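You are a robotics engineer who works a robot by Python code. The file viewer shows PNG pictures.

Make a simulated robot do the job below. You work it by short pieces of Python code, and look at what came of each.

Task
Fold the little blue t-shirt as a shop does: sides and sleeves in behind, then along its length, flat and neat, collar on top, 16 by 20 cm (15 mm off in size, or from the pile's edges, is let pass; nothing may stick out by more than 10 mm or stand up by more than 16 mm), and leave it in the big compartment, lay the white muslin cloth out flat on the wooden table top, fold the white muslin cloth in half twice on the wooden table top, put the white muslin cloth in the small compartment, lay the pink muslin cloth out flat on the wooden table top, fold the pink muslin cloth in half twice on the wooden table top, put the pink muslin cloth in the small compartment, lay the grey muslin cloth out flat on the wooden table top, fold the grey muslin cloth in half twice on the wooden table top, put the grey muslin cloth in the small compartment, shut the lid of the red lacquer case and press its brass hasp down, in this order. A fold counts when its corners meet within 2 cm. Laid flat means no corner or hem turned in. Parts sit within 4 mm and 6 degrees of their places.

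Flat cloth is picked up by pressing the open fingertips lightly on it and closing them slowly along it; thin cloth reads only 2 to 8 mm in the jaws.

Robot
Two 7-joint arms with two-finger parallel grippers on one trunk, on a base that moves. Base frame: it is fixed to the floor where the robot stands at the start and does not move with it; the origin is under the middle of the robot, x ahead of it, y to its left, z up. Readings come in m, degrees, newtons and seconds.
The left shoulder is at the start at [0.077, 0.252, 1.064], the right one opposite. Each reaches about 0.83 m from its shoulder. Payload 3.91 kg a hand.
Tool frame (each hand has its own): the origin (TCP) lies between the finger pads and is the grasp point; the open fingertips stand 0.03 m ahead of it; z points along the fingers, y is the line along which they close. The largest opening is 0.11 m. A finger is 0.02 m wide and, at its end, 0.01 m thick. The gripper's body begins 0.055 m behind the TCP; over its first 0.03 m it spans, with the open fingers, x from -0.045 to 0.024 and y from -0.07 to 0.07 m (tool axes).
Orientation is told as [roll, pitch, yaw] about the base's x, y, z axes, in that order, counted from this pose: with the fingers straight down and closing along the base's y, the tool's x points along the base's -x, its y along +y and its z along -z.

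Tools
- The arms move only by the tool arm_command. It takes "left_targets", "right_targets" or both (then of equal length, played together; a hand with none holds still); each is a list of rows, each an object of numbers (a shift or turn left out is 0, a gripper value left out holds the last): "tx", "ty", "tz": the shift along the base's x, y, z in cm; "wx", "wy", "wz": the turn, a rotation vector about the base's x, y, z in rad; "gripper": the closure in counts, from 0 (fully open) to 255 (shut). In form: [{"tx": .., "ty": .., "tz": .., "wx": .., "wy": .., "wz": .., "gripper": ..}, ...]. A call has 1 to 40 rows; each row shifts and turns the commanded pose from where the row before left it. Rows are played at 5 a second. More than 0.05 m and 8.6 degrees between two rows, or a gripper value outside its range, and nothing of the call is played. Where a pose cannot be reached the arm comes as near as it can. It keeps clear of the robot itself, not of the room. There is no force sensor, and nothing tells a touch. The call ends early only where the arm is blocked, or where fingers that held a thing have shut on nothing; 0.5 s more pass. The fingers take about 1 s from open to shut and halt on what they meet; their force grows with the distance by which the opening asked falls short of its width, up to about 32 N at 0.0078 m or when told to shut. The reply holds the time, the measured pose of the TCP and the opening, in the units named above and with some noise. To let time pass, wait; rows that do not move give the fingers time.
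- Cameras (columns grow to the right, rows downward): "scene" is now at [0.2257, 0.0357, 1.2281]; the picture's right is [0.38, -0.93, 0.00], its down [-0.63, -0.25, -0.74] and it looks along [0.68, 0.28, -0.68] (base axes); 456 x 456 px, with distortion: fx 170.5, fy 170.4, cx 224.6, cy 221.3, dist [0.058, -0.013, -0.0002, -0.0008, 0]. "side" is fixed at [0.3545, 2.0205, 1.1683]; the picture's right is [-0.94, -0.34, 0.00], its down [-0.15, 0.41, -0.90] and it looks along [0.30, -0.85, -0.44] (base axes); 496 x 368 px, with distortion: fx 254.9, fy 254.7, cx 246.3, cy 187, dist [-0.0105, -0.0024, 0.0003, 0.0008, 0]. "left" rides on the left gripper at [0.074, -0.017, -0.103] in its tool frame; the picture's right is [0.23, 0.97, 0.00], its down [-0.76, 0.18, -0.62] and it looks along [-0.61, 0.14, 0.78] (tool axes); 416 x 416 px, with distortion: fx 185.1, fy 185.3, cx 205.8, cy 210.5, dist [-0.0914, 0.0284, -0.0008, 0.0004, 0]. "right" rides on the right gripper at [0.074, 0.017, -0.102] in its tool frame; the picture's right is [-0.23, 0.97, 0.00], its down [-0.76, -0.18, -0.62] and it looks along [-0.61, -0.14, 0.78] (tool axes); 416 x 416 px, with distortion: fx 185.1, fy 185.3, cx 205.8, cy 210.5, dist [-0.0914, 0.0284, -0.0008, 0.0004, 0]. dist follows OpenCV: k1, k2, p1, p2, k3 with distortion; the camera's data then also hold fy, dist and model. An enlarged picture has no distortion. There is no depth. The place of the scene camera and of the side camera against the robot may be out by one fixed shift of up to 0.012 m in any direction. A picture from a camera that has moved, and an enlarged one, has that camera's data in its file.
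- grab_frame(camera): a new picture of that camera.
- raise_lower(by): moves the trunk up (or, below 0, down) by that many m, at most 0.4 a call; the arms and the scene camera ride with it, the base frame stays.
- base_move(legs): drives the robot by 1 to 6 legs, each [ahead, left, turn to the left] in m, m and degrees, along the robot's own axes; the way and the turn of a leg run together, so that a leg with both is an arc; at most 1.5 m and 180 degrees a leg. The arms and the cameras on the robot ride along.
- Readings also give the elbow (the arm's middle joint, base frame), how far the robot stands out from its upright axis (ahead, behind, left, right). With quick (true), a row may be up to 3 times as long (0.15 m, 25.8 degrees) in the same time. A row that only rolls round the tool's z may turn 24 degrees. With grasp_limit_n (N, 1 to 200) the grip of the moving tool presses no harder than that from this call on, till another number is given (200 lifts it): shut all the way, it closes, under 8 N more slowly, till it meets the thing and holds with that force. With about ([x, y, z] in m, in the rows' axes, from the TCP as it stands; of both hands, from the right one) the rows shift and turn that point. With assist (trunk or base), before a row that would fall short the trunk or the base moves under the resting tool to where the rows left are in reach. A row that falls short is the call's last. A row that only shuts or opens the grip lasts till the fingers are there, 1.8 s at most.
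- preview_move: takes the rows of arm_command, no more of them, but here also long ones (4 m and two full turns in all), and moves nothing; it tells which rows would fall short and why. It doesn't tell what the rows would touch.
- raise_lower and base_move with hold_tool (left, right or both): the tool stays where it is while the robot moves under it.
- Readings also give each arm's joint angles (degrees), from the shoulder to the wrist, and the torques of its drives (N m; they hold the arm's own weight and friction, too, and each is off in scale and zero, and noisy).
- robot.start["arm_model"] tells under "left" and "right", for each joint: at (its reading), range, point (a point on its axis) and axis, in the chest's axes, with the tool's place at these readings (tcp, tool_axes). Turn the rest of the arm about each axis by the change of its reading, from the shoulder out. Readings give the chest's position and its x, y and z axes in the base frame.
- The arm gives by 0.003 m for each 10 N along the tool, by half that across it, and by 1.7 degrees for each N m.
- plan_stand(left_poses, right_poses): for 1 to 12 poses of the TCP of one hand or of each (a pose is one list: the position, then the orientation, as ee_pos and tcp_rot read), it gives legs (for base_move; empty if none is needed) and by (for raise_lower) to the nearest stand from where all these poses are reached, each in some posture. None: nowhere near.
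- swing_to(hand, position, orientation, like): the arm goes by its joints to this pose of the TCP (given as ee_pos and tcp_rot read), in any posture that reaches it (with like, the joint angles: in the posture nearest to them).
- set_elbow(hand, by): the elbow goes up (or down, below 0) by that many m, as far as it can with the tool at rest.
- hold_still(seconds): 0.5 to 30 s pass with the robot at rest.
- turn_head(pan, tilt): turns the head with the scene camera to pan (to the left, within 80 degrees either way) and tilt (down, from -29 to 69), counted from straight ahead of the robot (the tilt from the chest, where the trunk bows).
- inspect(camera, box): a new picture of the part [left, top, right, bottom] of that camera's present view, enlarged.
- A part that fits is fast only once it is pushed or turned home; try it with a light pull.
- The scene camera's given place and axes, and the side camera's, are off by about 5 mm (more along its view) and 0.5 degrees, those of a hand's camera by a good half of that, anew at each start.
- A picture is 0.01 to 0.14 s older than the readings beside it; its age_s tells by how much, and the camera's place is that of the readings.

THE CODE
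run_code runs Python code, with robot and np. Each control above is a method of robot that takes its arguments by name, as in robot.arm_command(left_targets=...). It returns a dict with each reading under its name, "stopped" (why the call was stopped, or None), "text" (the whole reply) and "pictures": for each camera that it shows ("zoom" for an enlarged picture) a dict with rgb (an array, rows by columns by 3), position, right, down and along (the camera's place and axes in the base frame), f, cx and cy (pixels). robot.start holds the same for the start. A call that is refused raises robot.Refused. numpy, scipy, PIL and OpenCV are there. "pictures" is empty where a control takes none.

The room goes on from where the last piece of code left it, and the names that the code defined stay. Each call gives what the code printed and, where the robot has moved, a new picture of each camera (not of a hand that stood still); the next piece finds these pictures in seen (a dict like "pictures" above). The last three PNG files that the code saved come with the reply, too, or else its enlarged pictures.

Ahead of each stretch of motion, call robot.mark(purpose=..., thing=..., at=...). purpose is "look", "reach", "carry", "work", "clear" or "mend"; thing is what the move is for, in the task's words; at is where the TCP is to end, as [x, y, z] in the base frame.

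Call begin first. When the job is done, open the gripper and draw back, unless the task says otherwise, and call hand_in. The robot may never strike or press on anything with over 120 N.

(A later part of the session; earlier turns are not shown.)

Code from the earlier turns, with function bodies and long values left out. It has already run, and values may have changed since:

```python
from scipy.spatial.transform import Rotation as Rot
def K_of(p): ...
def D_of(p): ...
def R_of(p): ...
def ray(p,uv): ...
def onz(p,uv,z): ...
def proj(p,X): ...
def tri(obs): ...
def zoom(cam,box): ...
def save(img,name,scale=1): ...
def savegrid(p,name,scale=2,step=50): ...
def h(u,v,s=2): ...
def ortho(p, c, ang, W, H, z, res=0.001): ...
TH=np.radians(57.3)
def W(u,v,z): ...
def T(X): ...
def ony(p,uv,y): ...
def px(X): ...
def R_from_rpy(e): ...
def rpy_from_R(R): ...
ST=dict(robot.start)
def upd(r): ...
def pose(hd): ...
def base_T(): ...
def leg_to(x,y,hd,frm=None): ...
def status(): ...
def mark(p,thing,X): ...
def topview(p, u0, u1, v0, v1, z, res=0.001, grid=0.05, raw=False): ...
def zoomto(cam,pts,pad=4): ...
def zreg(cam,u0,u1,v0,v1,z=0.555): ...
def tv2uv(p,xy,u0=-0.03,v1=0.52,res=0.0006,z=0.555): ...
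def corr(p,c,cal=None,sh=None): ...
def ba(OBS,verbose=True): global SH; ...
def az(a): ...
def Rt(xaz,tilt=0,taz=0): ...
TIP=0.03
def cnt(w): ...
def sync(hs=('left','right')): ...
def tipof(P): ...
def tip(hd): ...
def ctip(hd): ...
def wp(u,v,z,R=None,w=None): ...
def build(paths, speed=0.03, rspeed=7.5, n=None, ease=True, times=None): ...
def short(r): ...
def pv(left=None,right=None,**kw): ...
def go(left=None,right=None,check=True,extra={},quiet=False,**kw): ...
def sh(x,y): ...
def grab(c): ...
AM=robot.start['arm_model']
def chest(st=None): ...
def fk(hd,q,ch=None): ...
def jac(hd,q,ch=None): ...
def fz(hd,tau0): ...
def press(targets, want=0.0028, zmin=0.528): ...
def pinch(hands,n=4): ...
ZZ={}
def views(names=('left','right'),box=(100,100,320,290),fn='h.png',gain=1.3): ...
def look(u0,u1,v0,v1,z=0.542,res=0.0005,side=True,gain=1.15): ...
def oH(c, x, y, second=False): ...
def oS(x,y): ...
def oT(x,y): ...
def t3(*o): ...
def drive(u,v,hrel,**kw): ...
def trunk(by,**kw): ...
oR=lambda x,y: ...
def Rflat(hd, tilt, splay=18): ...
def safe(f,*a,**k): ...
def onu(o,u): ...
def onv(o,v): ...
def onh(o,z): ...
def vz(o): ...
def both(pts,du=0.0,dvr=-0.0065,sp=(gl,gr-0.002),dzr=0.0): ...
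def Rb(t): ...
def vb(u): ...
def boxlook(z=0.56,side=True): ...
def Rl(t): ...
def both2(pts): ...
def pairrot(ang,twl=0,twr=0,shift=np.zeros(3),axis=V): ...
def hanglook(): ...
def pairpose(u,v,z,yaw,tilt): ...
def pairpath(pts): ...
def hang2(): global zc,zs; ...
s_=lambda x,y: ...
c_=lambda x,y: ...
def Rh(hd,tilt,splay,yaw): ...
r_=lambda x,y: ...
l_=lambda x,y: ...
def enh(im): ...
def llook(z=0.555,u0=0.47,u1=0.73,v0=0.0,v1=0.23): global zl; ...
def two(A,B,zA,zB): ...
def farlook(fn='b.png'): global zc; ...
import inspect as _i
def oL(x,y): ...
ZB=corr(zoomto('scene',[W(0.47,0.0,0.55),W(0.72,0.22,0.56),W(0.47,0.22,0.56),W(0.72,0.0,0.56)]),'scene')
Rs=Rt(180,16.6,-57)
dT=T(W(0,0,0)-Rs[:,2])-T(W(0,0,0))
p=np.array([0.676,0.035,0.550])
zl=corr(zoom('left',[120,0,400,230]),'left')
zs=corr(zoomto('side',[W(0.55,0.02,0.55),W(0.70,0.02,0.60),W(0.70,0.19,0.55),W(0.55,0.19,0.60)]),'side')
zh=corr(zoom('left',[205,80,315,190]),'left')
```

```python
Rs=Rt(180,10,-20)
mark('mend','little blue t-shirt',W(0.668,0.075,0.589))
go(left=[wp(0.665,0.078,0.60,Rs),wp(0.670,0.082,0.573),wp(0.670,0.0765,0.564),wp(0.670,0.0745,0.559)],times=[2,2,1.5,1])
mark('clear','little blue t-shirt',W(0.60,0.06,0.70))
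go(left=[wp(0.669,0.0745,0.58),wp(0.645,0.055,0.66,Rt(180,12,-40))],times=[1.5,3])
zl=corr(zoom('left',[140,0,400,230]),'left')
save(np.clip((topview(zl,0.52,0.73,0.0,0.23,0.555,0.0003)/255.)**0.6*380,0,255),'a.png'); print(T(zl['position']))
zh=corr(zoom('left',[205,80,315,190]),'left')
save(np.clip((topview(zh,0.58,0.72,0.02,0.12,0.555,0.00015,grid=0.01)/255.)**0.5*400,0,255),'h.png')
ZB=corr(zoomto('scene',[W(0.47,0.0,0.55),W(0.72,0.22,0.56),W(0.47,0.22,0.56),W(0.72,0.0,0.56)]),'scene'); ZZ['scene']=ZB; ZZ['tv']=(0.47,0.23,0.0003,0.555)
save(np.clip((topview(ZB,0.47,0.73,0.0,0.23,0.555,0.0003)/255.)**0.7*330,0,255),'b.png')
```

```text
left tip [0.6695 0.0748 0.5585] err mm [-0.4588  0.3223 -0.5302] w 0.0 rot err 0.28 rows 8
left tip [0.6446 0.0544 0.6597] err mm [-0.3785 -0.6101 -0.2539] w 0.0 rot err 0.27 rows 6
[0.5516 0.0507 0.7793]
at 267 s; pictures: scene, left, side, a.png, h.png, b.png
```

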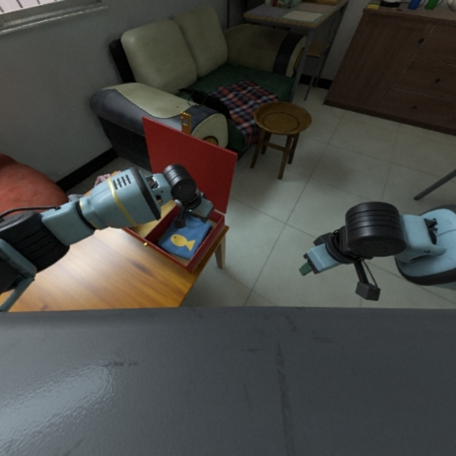

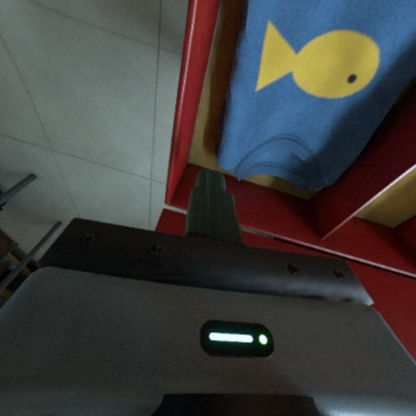

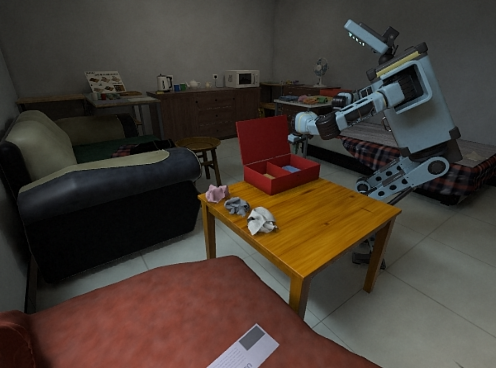

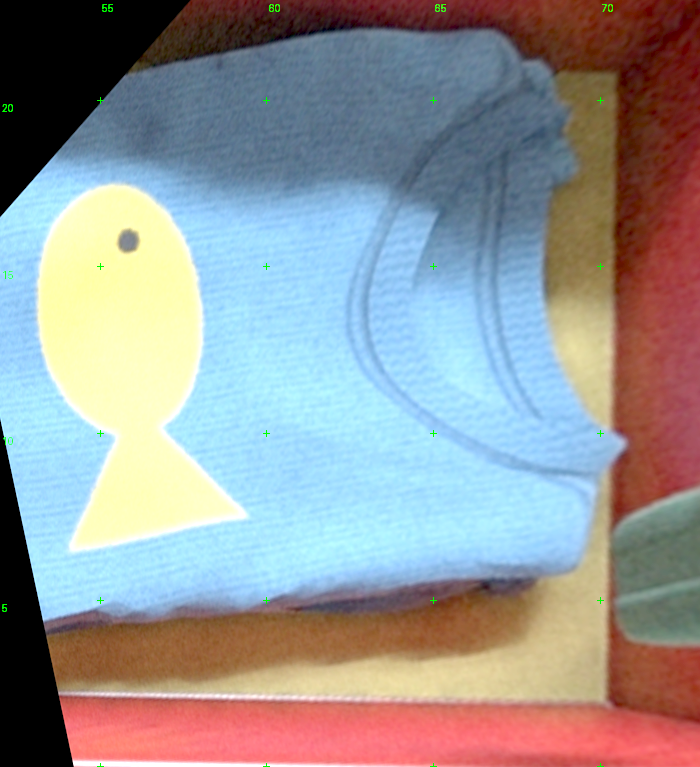

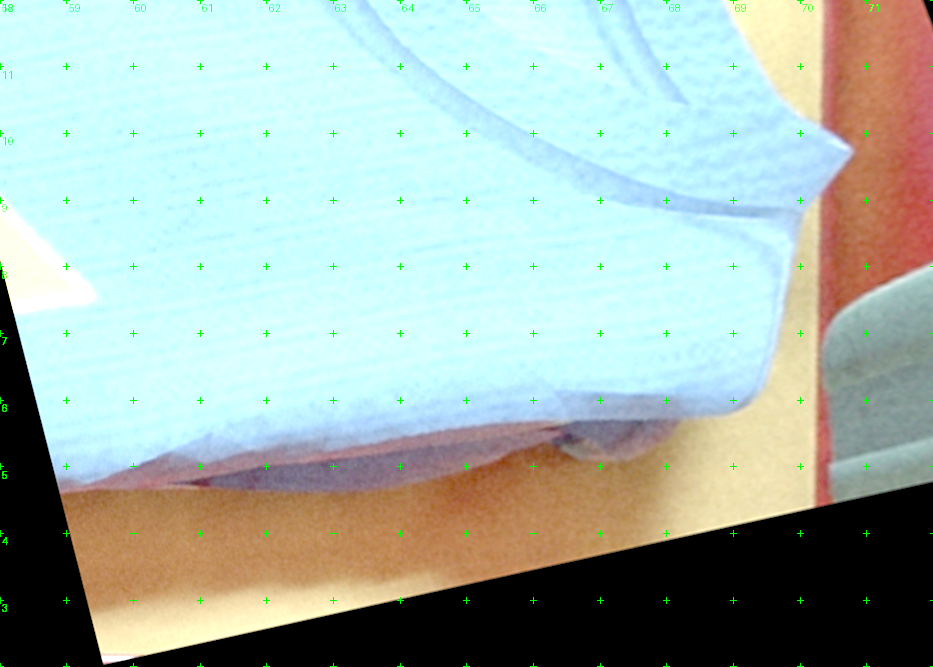

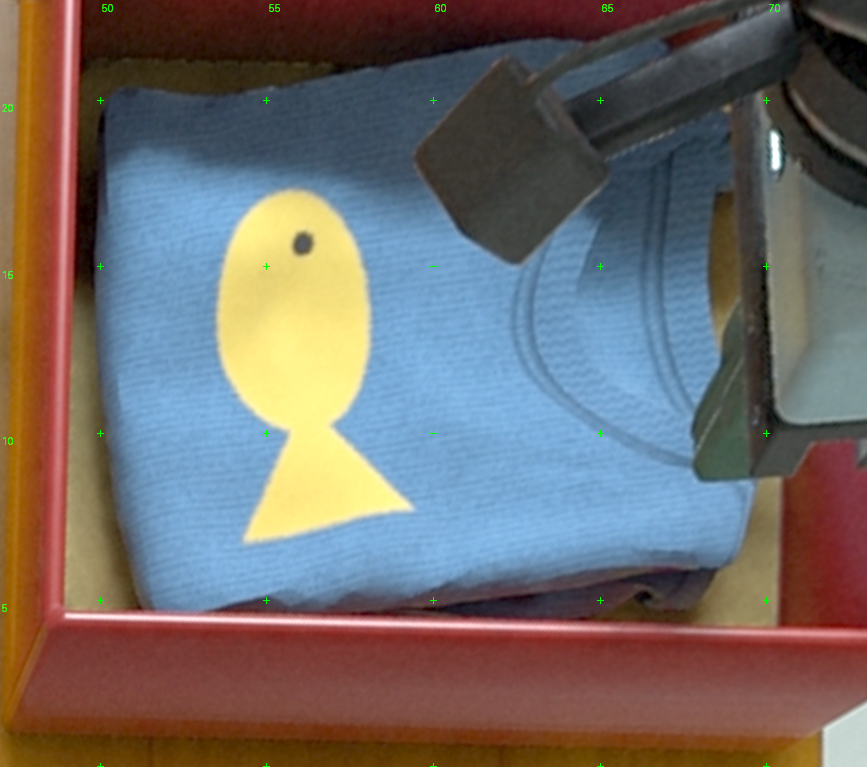

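```python
zs=corr(zoomto('side',[W(0.2,0.52,0.535),W(0.2,0.69,0.535),W(0.7,0.69,0.535),W(0.7,0.55,0.62)]),'side'); ZZ['side']=zs
save(np.clip(zs['rgb']*1.3,0,255),'a.png',2)
ps=corr(grab('side'),'side'); pc=corr(grab('scene'),'scene')
a=topview(ps,-1.0,1.8,-0.8,1.6,0.0,0.003,grid=0.2); save(np.clip(a*1.5,0,255),'b.png')
a=topview(ps,-1.0,1.8,-0.8,1.6,0.45,0.003,grid=0.2); save(np.clip(a*1.5,0,255),'h.png')
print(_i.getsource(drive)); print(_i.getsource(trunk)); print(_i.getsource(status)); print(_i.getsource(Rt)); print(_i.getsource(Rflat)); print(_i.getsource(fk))
print([k for k in ST.keys()])
print(ST['text'][:3000])
```

```text
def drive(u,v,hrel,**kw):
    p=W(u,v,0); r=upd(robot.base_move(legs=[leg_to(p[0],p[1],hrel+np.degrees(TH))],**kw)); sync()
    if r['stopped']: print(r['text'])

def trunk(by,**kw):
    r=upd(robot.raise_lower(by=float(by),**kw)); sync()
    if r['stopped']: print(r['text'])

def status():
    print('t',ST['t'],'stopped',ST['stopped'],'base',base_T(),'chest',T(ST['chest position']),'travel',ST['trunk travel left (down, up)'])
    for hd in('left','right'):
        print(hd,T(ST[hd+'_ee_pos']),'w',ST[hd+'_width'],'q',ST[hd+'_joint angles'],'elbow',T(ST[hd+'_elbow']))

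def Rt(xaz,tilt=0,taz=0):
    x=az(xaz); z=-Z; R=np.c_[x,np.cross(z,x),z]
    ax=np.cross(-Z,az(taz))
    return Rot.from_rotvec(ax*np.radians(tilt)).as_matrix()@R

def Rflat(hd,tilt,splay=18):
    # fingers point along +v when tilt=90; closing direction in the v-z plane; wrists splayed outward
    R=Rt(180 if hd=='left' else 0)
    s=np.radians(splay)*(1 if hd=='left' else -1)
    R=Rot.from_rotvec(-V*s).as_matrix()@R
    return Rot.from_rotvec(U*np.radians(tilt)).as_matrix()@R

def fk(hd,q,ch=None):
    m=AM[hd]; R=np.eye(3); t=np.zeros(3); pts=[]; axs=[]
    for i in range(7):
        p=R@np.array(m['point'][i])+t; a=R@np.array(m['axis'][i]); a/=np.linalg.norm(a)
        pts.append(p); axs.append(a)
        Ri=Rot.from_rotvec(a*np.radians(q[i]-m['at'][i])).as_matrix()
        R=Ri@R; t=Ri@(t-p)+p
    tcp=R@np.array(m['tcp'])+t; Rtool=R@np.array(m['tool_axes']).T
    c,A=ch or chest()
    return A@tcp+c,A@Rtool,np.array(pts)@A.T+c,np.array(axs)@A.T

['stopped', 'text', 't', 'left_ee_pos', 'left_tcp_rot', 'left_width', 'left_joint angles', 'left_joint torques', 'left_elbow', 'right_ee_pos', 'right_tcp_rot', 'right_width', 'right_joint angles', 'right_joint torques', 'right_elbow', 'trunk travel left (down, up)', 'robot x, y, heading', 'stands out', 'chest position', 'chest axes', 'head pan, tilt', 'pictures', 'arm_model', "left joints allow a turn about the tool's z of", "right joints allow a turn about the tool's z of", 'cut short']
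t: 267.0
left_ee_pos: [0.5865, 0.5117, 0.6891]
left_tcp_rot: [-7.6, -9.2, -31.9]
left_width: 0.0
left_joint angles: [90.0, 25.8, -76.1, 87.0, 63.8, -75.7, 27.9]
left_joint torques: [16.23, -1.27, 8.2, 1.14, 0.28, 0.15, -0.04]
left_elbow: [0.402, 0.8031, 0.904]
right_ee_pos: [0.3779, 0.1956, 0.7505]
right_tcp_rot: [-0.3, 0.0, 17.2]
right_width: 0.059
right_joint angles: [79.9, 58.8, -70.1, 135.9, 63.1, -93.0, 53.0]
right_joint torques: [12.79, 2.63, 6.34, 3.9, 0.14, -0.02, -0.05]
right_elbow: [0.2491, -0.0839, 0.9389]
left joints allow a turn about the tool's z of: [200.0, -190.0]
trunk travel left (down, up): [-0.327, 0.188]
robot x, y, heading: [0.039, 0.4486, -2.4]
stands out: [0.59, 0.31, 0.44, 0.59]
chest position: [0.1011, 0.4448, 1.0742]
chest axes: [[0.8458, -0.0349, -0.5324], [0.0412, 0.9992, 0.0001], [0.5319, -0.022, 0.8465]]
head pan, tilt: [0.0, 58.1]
at 267 s; pictures: a.png, b.png, h.png
```

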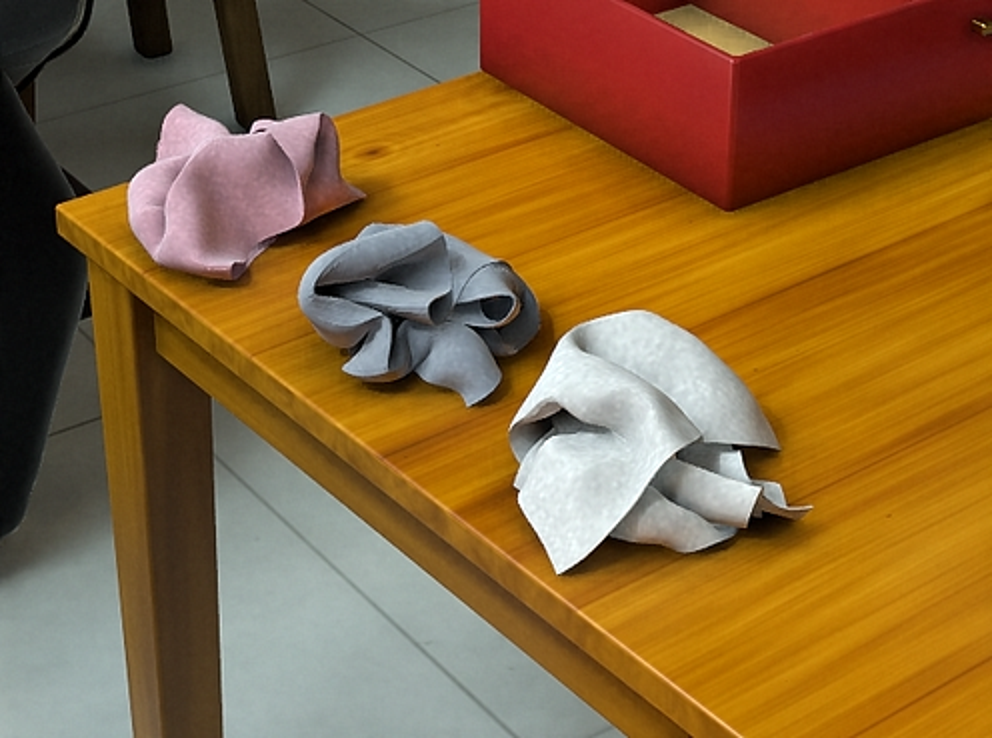

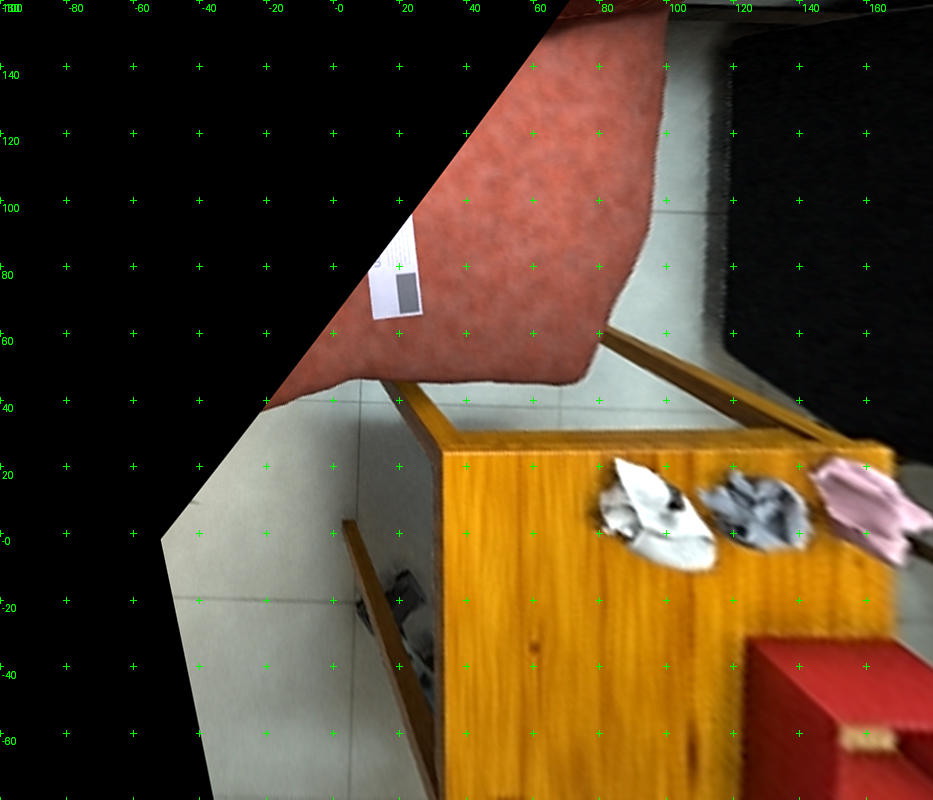

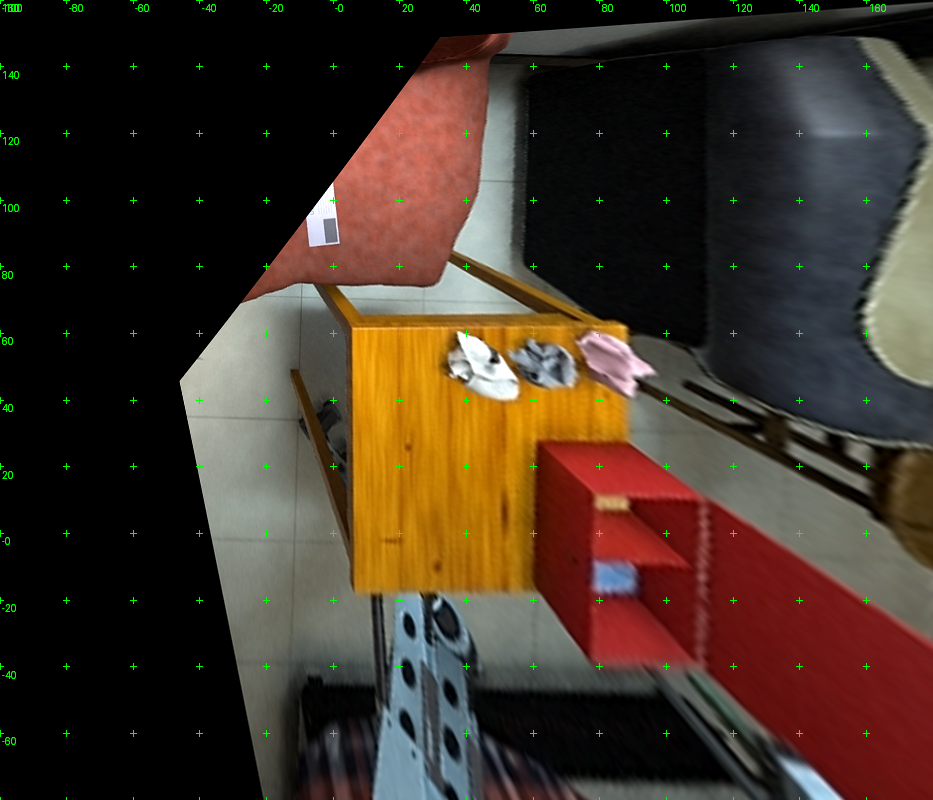

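```python
def legs_path(pts):
    # pts: (u,v,hrel); chain legs from the present base pose
    x,y,hd=ST['robot x, y, heading']; legs=[]
    for u,v,hr in pts:
        p=W(u,v,0); h1=hr+np.degrees(TH); dth=(h1-hd+180)%360-180
        d=np.array([p[0]-x,p[1]-y]); c,s=np.cos(np.radians(hd)),np.sin(np.radians(hd))
        loc=np.array([c*d[0]+s*d[1],-s*d[0]+c*d[1]])
        legs.append((loc,dth)); x,y,hd=p[0],p[1],h1
    return legs
print(legs_path([(-0.2,-0.31,-90),(-0.32,-0.15,-90),(-0.285,0.33,-90)]))
p=W(-0.2,-0.31,0); print(leg_to(p[0],p[1],-90+np.degrees(TH)))
```

```text
[(array([-0.3665,  0.1917]), np.float64(-30.30000000000001)), (array([-0.12,  0.16]), np.float64(0.0)), (array([0.035, 0.48 ]), np.float64(0.0))]
[-0.40863218997616, 0.09029498931782172, -30.300000000000004]
at 267 s; pictures: none, as the robot has not moved
```

```python
def route(pts):
    frm=list(ST['robot x, y, heading']); legs=[]
    for u,v,hr in pts:
        p=W(u,v,0); h1=hr+np.degrees(TH); legs.append(leg_to(p[0],p[1],h1,frm)); frm=[p[0],p[1],h1]
    r=upd(robot.base_move(legs=legs)); sync()
    if r['stopped']: print(r['text'])
mark('reach','white muslin cloth',W(0.255,0.41,0.69))
route([(-0.31,-0.32,-90),(-0.285,0.33,-90)])
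status()
zc=corr(zoomto('scene',[W(0.17,0.49,0.535),W(0.17,0.69,0.535),W(0.40,0.69,0.6),W(0.40,0.49,0.6)]),'scene'); ZZ['scene']=zc
save(np.clip(zc['rgb']*1.1,0,255),'b.png',2)
zs=corr(zoomto('side',[W(0.19,0.52,0.535),W(0.21,0.68,0.535),W(0.38,0.66,0.535),W(0.38,0.55,0.61)]),'side'); ZZ['side']=zs
save(np.clip(zs['rgb']*1.2,0,255),'a.png',2)
```

```text
t: 279.5
left_ee_pos: [0.4266, 0.9863, 0.6888]
left_tcp_rot: [-7.6, -9.1, -61.7]
left_width: 0.0
left_joint angles: [90.0, 25.8, -76.1, 87.0, 63.9, -75.6, 27.8]
left_joint torques: [15.75, -1.06, 8.12, 1.44, 0.19, 0.22, -0.01]
left_elbow: [0.411, 1.3311, 0.9038]
right_ee_pos: [0.088, 0.8156, 0.7504]
right_tcp_rot: [-0.3, 0.0, -12.6]
right_width: 0.059
right_joint angles: [79.9, 58.8, -70.1, 135.9, 63.1, -93.0, 53.0]
right_joint torques: [12.55, 3.21, 6.24, 4.03, 0.02, 0.07, -0.08]
right_elbow: [-0.1631, 0.637, 0.939]
trunk travel left (down, up): [-0.327, 0.188]
robot x, y, heading: [-0.0783, 1.2026, -32.0]
stands out: [0.59, 0.31, 0.44, 0.59]
chest position: [-0.0282, 1.1693, 1.0743]
chest axes: [[0.7166, -0.4507, -0.5324], [0.5324, 0.8465, 0.0], [0.4507, -0.2834, 0.8465]]
head pan, tilt: [0.0, 58.1]
stopped in leg 2: the robot was blocked (the scanner: something stands in the base's way); the commanded pose is now the measured one
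t 279.5 stopped stopped in leg 2: the robot was blocked (the scanner: something stands in the base's way); the commanded pose is now the measured one base [ -0.2929   0.2805 -89.3   ] chest [-0.2327  0.2796  1.0743] travel [-0.327, 0.188]
left [0.2489 0.3713 0.6888] w 0.0 q [90.0, 25.8, -76.1, 87.0, 63.9, -75.6, 27.8] elbow [0.0495 0.653  0.9038]
right [0.0561 0.0447 0.7504] w 0.059 q [79.9, 58.8, -70.1, 135.9, 63.1, -93.0, 53.0] elbow [-0.0587 -0.2412  0.939 ]
at 279 s; pictures: scene, right, left, side, b.png, a.png
```

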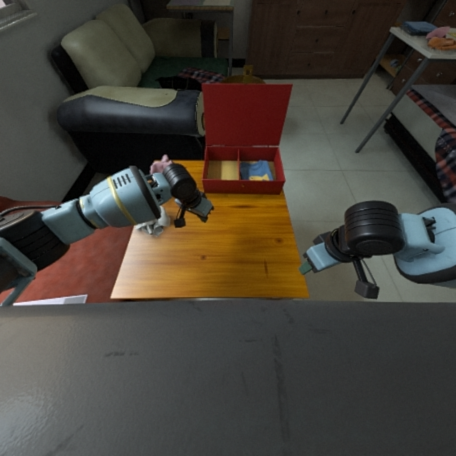

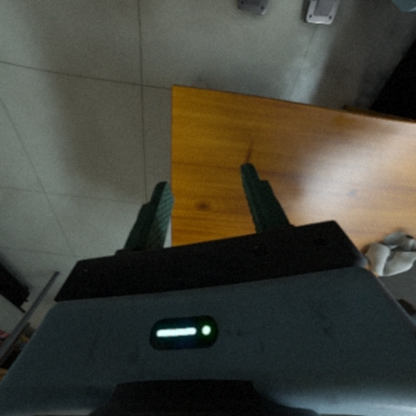

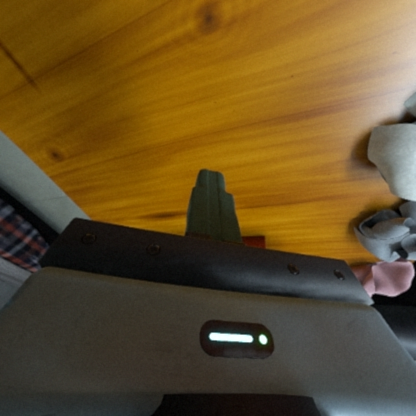

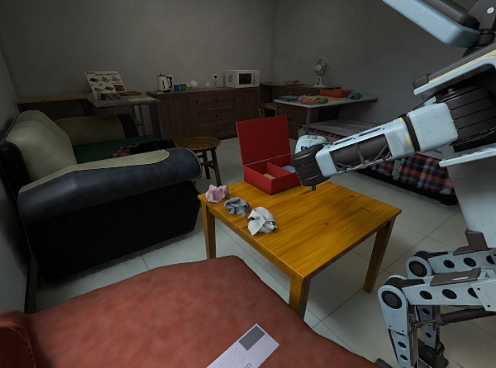

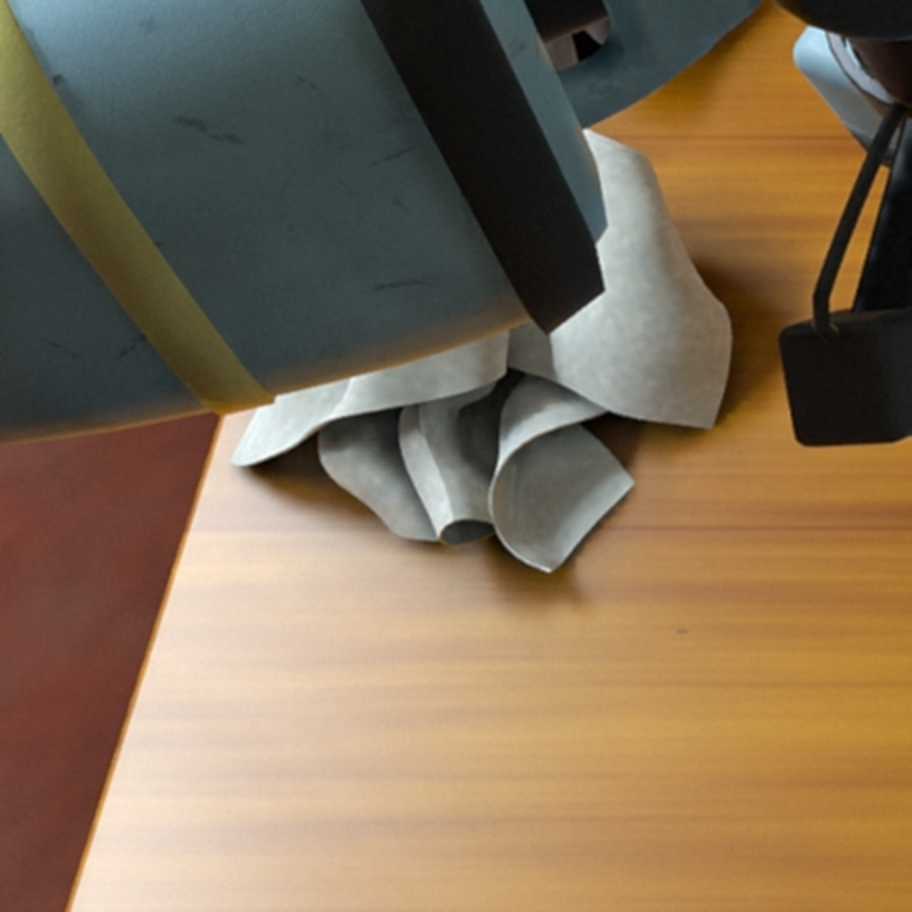

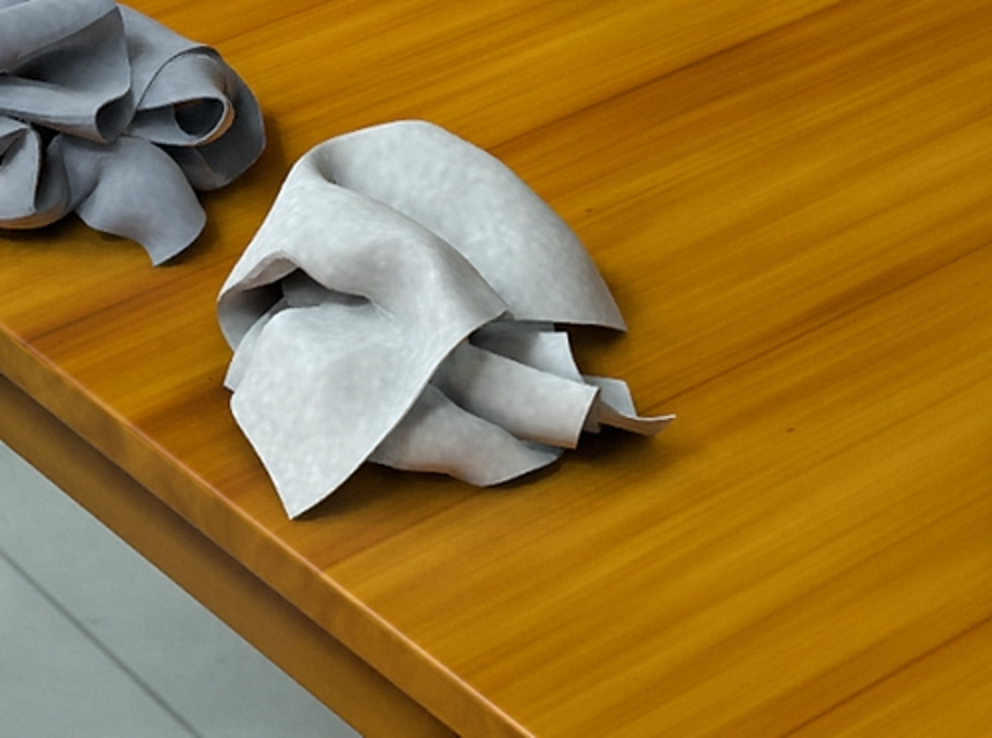

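```python
def oC(x,y): return (ZZ['scene'],h(x,y,2))
for nm,a,b in [('A',(233,462),(290,518)),('B',(713,428),(627,331)),('C1',(548,572),(676,416)),('C2',(633,484),(627,380)),('pleat',(505,372),(507,312))]:
    print(nm,t3(oC(*a),oS(*b)))
print('B edge',onh(oC(731,325),0.54))
z1=corr(zoom('right',[346,210,416,300]),'right'); z2=corr(zoom('left',[336,80,416,220]),'left')
save(np.clip(z1['rgb']*1.5,0,255),'a.png',1.5); save(np.clip(z2['rgb']*1.5,0,255),'b.png',1.5)
```

```text
A (array([0.2777, 0.6801, 0.5354]), array([0.9, 0.9]))
B (array([0.2896, 0.536 , 0.5357]), array([0.6, 0.6]))
C1 (array([0.2335, 0.5701, 0.5494]), array([0.5, 0.5]))
C2 (array([0.2689, 0.5559, 0.5372]), array([0.3, 0.3]))
pleat (array([0.2898, 0.5889, 0.5652]), array([1., 1.]))
B edge [0.3234 0.5349 0.54  ]
at 279 s; pictures: a.png, b.png
```

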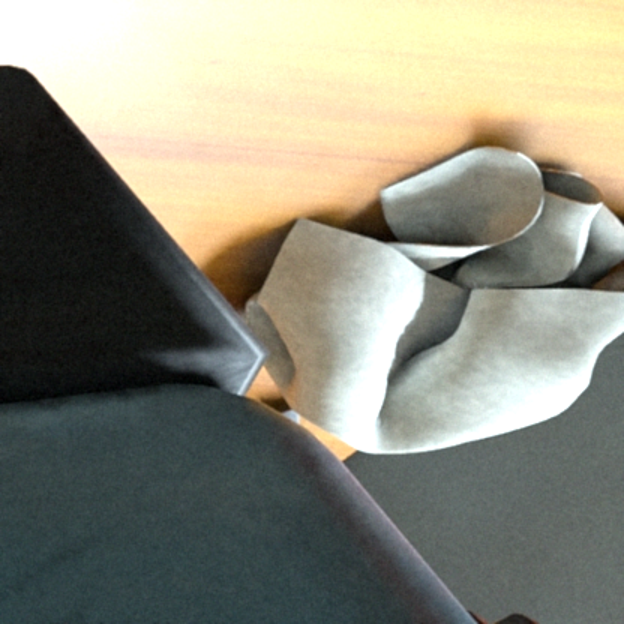

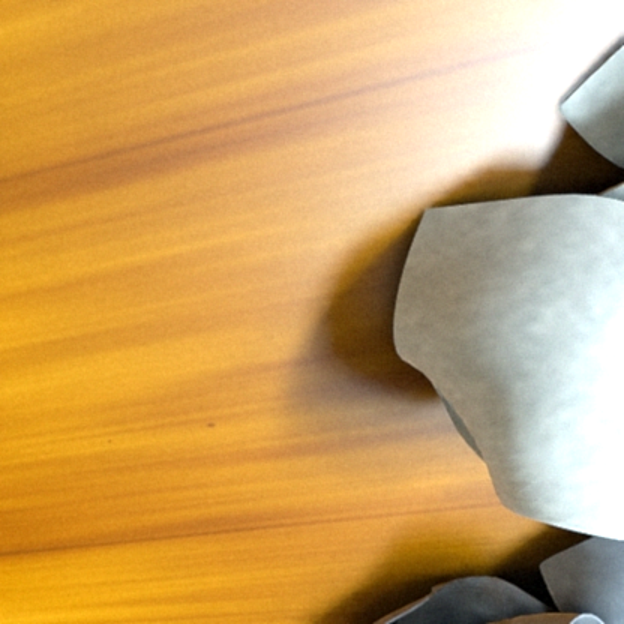

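```python
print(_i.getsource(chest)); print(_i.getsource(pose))
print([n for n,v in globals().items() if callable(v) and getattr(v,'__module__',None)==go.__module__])
print(AM['left']['range'],AM['right']['range'])
def rpy(R):
    R0=np.diag([-1.,1,-1]); return Rot.from_matrix(R@R0.T).as_euler('xyz',degrees=True)
def PS(u,v,z,R):
    p=W(u,v,z)-TIP*R[:,2]; return [float(x) for x in np.r_[p,rpy(R)]]
print(rpy(pose('left')[1]),ST['left_tcp_rot'])
for nm,L,Rr in [('corners',[PS(0.29,0.665,0.536,Rt(180))],[PS(0.302,0.548,0.536,Rt(180))]),
              ('corners tilt',[PS(0.29,0.665,0.536,Rt(180,20,0))],[PS(0.302,0.548,0.536,Rt(180,25,0))]),
              ('diag',[PS(0.29,0.665,0.536,Rt(180))],[PS(0.302,0.548,0.536,Rt(225,25,45))])]:
    r=robot.plan_stand(left_poses=L,right_poses=Rr); print(nm,r['text'][:400])
```

```text
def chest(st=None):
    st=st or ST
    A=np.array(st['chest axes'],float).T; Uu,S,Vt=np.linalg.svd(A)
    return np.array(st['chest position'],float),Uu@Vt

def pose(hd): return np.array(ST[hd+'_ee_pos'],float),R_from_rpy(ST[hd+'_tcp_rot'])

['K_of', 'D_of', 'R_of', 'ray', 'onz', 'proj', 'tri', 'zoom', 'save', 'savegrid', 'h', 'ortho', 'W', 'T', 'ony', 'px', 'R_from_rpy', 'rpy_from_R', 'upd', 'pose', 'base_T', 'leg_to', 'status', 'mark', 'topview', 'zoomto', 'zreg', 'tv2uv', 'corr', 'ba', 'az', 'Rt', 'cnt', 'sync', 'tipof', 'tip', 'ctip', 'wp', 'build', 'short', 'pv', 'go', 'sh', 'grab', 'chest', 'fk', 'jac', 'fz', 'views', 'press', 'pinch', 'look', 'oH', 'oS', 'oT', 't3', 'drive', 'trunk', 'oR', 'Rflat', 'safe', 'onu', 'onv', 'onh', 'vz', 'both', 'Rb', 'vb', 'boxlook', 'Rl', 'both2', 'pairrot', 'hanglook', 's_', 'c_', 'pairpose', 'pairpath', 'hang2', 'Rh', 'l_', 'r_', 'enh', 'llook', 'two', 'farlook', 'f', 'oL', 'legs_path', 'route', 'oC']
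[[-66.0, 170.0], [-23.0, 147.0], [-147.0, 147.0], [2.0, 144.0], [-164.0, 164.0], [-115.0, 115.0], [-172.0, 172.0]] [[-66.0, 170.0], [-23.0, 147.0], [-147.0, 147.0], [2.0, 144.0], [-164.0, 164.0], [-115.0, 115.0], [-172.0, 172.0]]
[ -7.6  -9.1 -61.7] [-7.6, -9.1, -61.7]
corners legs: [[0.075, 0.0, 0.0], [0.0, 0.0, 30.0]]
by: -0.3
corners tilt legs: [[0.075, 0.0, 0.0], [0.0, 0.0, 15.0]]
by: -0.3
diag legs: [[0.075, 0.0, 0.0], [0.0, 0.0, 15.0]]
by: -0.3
at 279 s; pictures: scene, side
```

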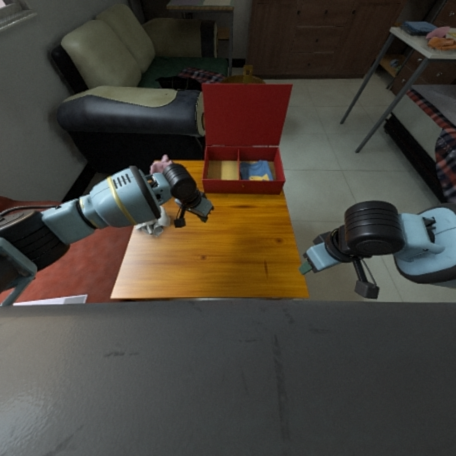

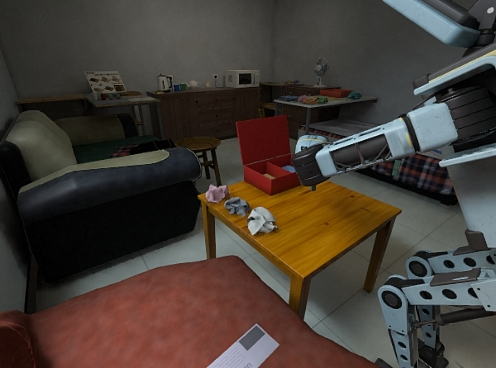

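```python
def curve(pts,oa,poly,ob):
    poly=np.array(poly,float); s=np.linspace(0,len(poly)-1,120); P=np.c_[np.interp(s,np.arange(len(poly)),poly[:,0]),np.interp(s,np.arange(len(poly)),poly[:,1])]
    for p in pts:
        r=[t3(oa(*p),ob(*q)) for q in P]; i=np.argmin([e[1][0] for e in r]); print(p,P[i].round(),r[i][0].round(4),r[i][1])
curve([(250,466),(285,452),(320,428),(350,415),(400,405),(460,392)],oC,[(290,518),(330,495),(370,460),(405,420),(430,385),(455,345),(480,325),(507,312)],oS)
for p in[(260,460),(232,402),(226,385)]: print([onh(oS(*p),z).round(3) for z in(0.536,0.545)])
print('far table edge',onh(oC(222,412),0.535),onh(oC(70,905),0.535),onh(oS(200,465),0.535))
```

```text
(250, 466) [365. 464.] [0.2653 0.663  0.5544] [0.4 0.4]
(285, 452) [330. 495.] [0.2798 0.6642 0.5361] [0. 0.]
(320, 428) [434. 378.] [0.2679 0.6357 0.5717] [0. 0.]
(350, 415) [443. 364.] [0.2725 0.6284 0.5712] [0. 0.]
(400, 405) [437. 373.] [0.2831 0.6211 0.5591] [0. 0.]
(460, 392) [430. 385.] [0.2966 0.612  0.5437] [0. 0.]
[array([0.306, 0.67 , 0.536]), array([0.296, 0.678, 0.545])]
[array([0.335, 0.658, 0.536]), array([0.324, 0.666, 0.545])]
[array([0.343, 0.654, 0.536]), array([0.332, 0.662, 0.545])]
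far table edge [0.2944 0.688  0.535 ] [0.138 0.686 0.535] [0.3158 0.6847 0.535 ]
at 279 s; pictures: none, as the robot has not moved
```

```python
mark('reach','white muslin cloth',W(0.285,0.66,0.63))
go(left=[wp(0.27,0.55,0.685,Rt(135,5,-40),0.02),wp(0.285,0.662,0.605,Rt(97),0.04)],speed=0.04)
status()
zl=corr(zoom('left',[90,60,330,300]),'left'); ZZ['left']=zl; save(np.clip(zl['rgb']*1.2,0,255),'h.png',2)
zc=corr(zoomto('scene',[W(0.22,0.52,0.535),W(0.22,0.70,0.535),W(0.36,0.69,0.6),W(0.36,0.52,0.6)]),'scene'); ZZ['scene']=zc
save(np.clip(zc['rgb']*1.1,0,255),'b.png',2)
```

```text
left tip [0.2842 0.6627 0.6045] err mm [-0.8219  0.7075 -0.4996] w 0.039 rot err 0.28 rows 12
t 282.3 stopped None base [ -0.2929   0.2805 -89.3   ] chest [-0.2329  0.2796  1.0747] travel [-0.327, 0.188]
left [0.2843 0.6628 0.6345] w 0.039 q [91.3, 43.6, -79.8, 64.9, 74.6, -70.6, -61.6] elbow [0.0075 0.7424 0.9349]
right [0.0561 0.0448 0.7503] w 0.059 q [79.8, 58.8, -70.2, 135.9, 63.0, -93.0, 53.0] elbow [-0.0587 -0.2412  0.939 ]
at 282 s; pictures: scene, left, side, h.png, b.png
```

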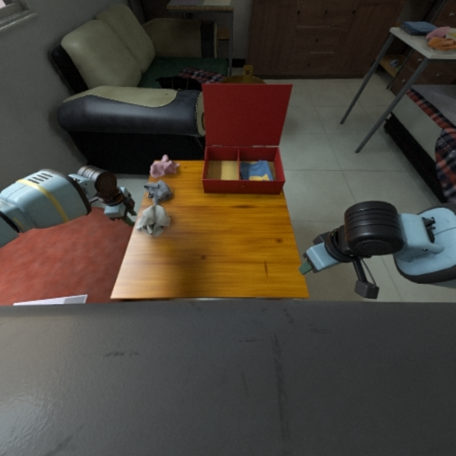

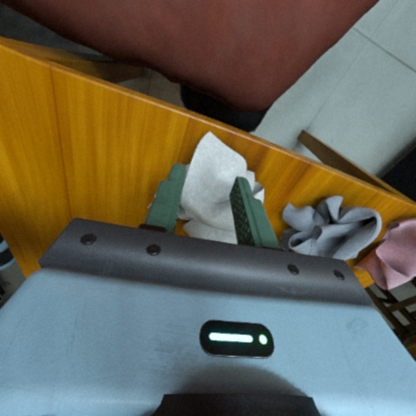

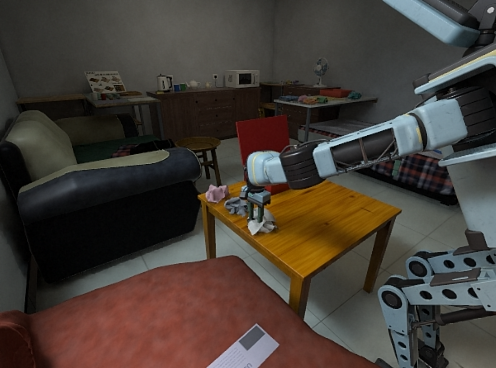

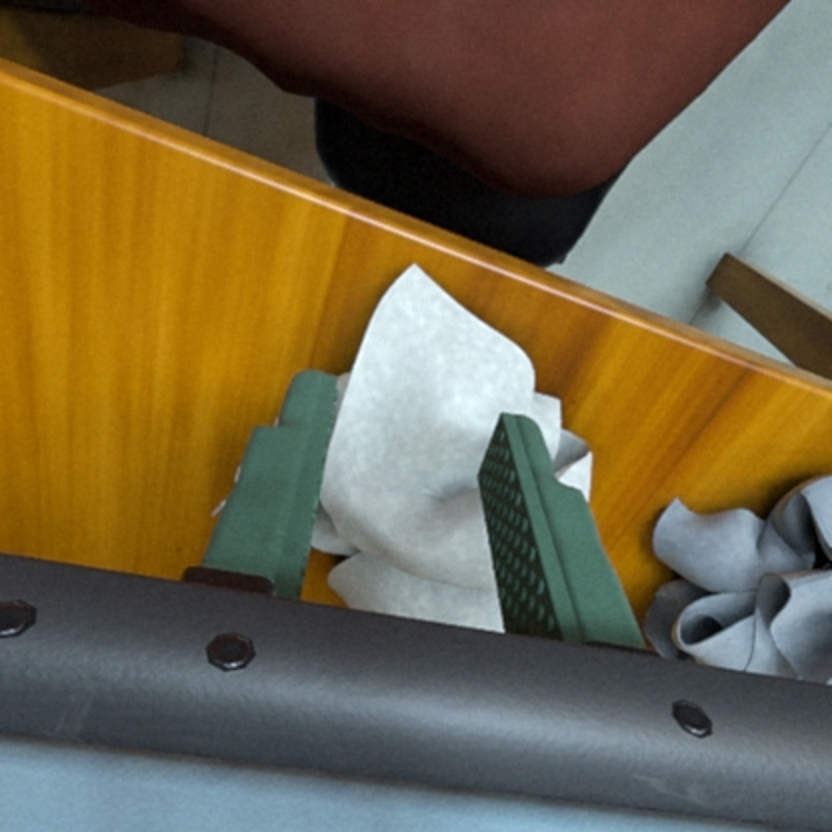

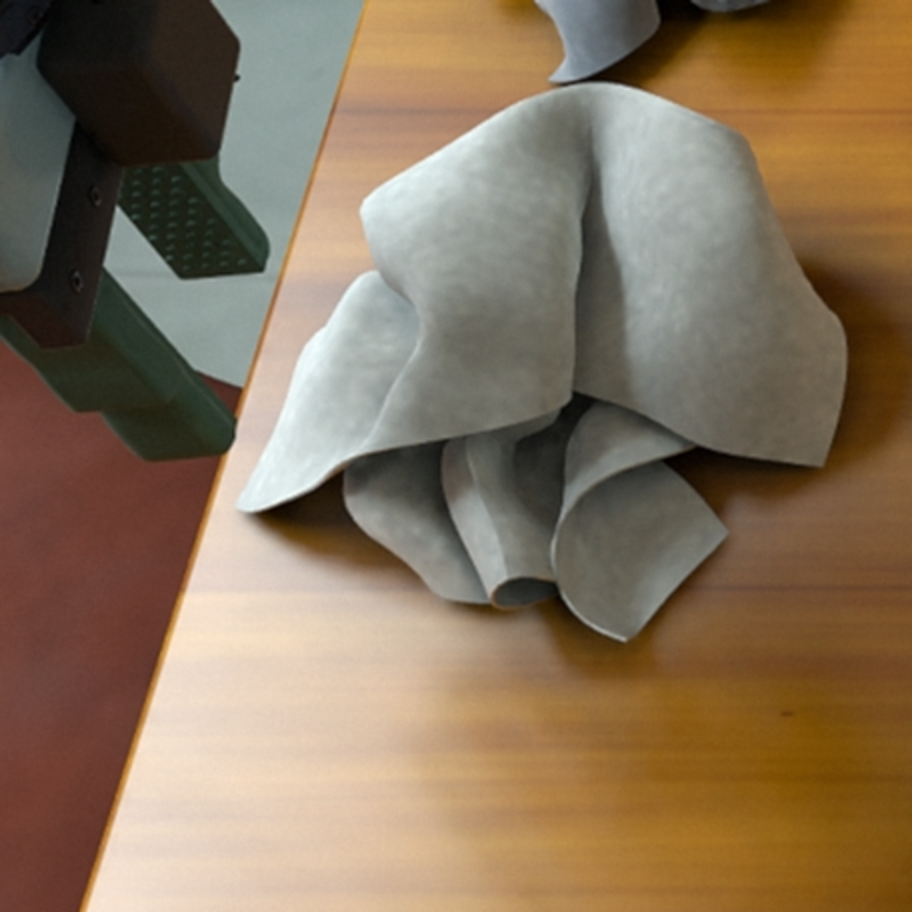

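```python
def oLh(x,y): return (ZZ['left'],h(x,y,2))
print('A',t3(oLh(415,263),oC(236,508)))
curve([(385,297),(365,340),(345,395),(328,450)],oLh,[(236,508),(255,512),(290,498),(325,478),(345,462),(400,448),(470,433),(560,410)],oC)
curve([(460,303),(510,338),(530,360)],oLh,[(236,508),(265,460),(285,405),(305,350),(325,325),(350,285)],oC)
print('pleat',t3(oLh(325,505),oC(572,400)))
print('other tip',onh(oLh(560,400),0.537))
```

```text
A (array([0.2773, 0.6826, 0.532 ]), array([1.1, 1.1]))
(385, 297) [236. 508.] [0.2701 0.6739 0.5462] [0.5 0.5]
(365, 340) [271. 505.] [0.2677 0.6614 0.5528] [0. 0.]
(345, 395) [309. 487.] [0.2663 0.6471 0.5644] [0.1 0.1]
(328, 450) [344. 463.] [0.266  0.6335 0.5766] [0. 0.]
(460, 303) [269. 448.] [0.2946 0.6772 0.5343] [0.1 0.1]
(510, 338) [297. 372.] [0.3142 0.6736 0.5389] [0. 0.]
(530, 360) [316. 336.] [0.3233 0.6699 0.5417] [0. 0.]
pleat (array([0.282 , 0.5934, 0.56  ]), array([10.5, 10.5]))
other tip [0.3423 0.6585 0.537 ]
at 282 s; pictures: none, as the robot has not moved
```

```python
print(onh(oLh(415,263),0.537))
Ra=Rt(90)
mark('reach','white muslin cloth',W(0.291,0.668,0.568))
go(left=[wp(0.276,0.669,0.57,Ra,0.036),wp(0.2745,0.669,0.548),wp(0.2745,0.669,0.5375)],times=[2,1.5,1.5])
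views(('left',),box=(140,110,280,250),gain=1.2)
```

```text
[0.2758 0.6844 0.537 ]
left tip [0.2749 0.6691 0.5414] err mm [0.4464 0.1259 3.9005] w 0.0359 rot err 0.32 rows 7
at 284 s; pictures: scene, left, side, h.png
```

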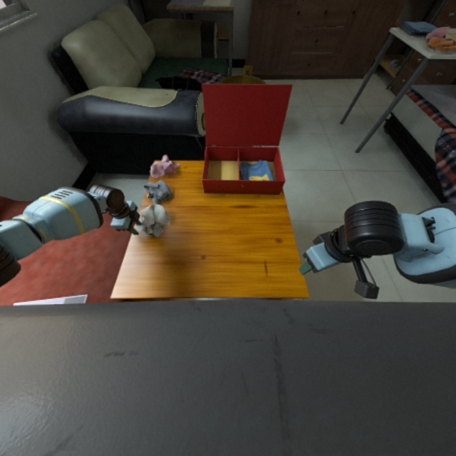

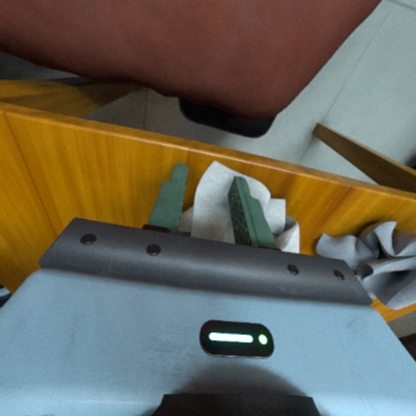

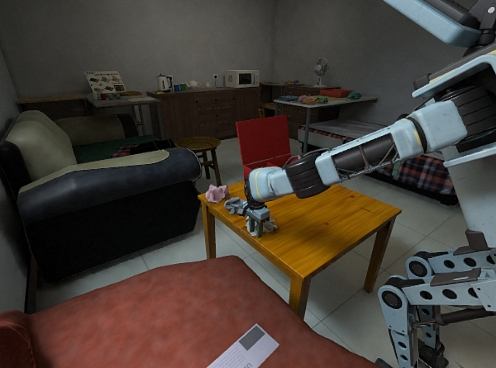

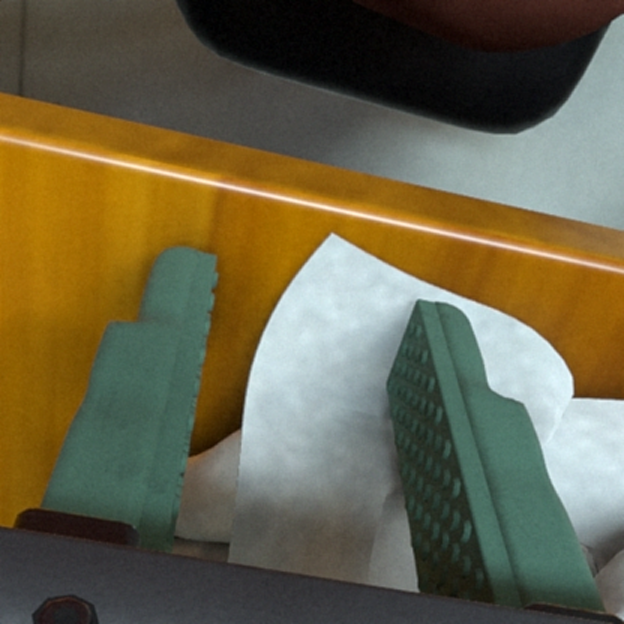

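```python
go(left=[wp(0.2905,0.669,0.5405,None,0.0)],n=5,ease=False)
mark('carry','white muslin cloth',W(0.28,0.66,0.62))
go(left=[wp(0.285,0.665,0.59)],speed=0.025)
views(('left',),box=(120,90,300,270),gain=1.2)
zs=corr(zoomto('side',[W(0.19,0.52,0.535),W(0.21,0.70,0.535),W(0.38,0.66,0.535),W(0.38,0.55,0.63)]),'side'); ZZ['side']=zs
save(np.clip(zs['rgb']*1.2,0,255),'a.png',2)
```

```text
left tip [0.2902 0.6688 0.5416] err mm [-0.2504 -0.2311  1.1   ] w 0.0016 rot err 0.1 rows 5
left tip [0.2848 0.6647 0.5905] err mm [-0.2026 -0.2731  0.5001] w 0.0016 rot err 0.14 rows 4
at 286 s; pictures: scene, left, side, h.png, a.png
```

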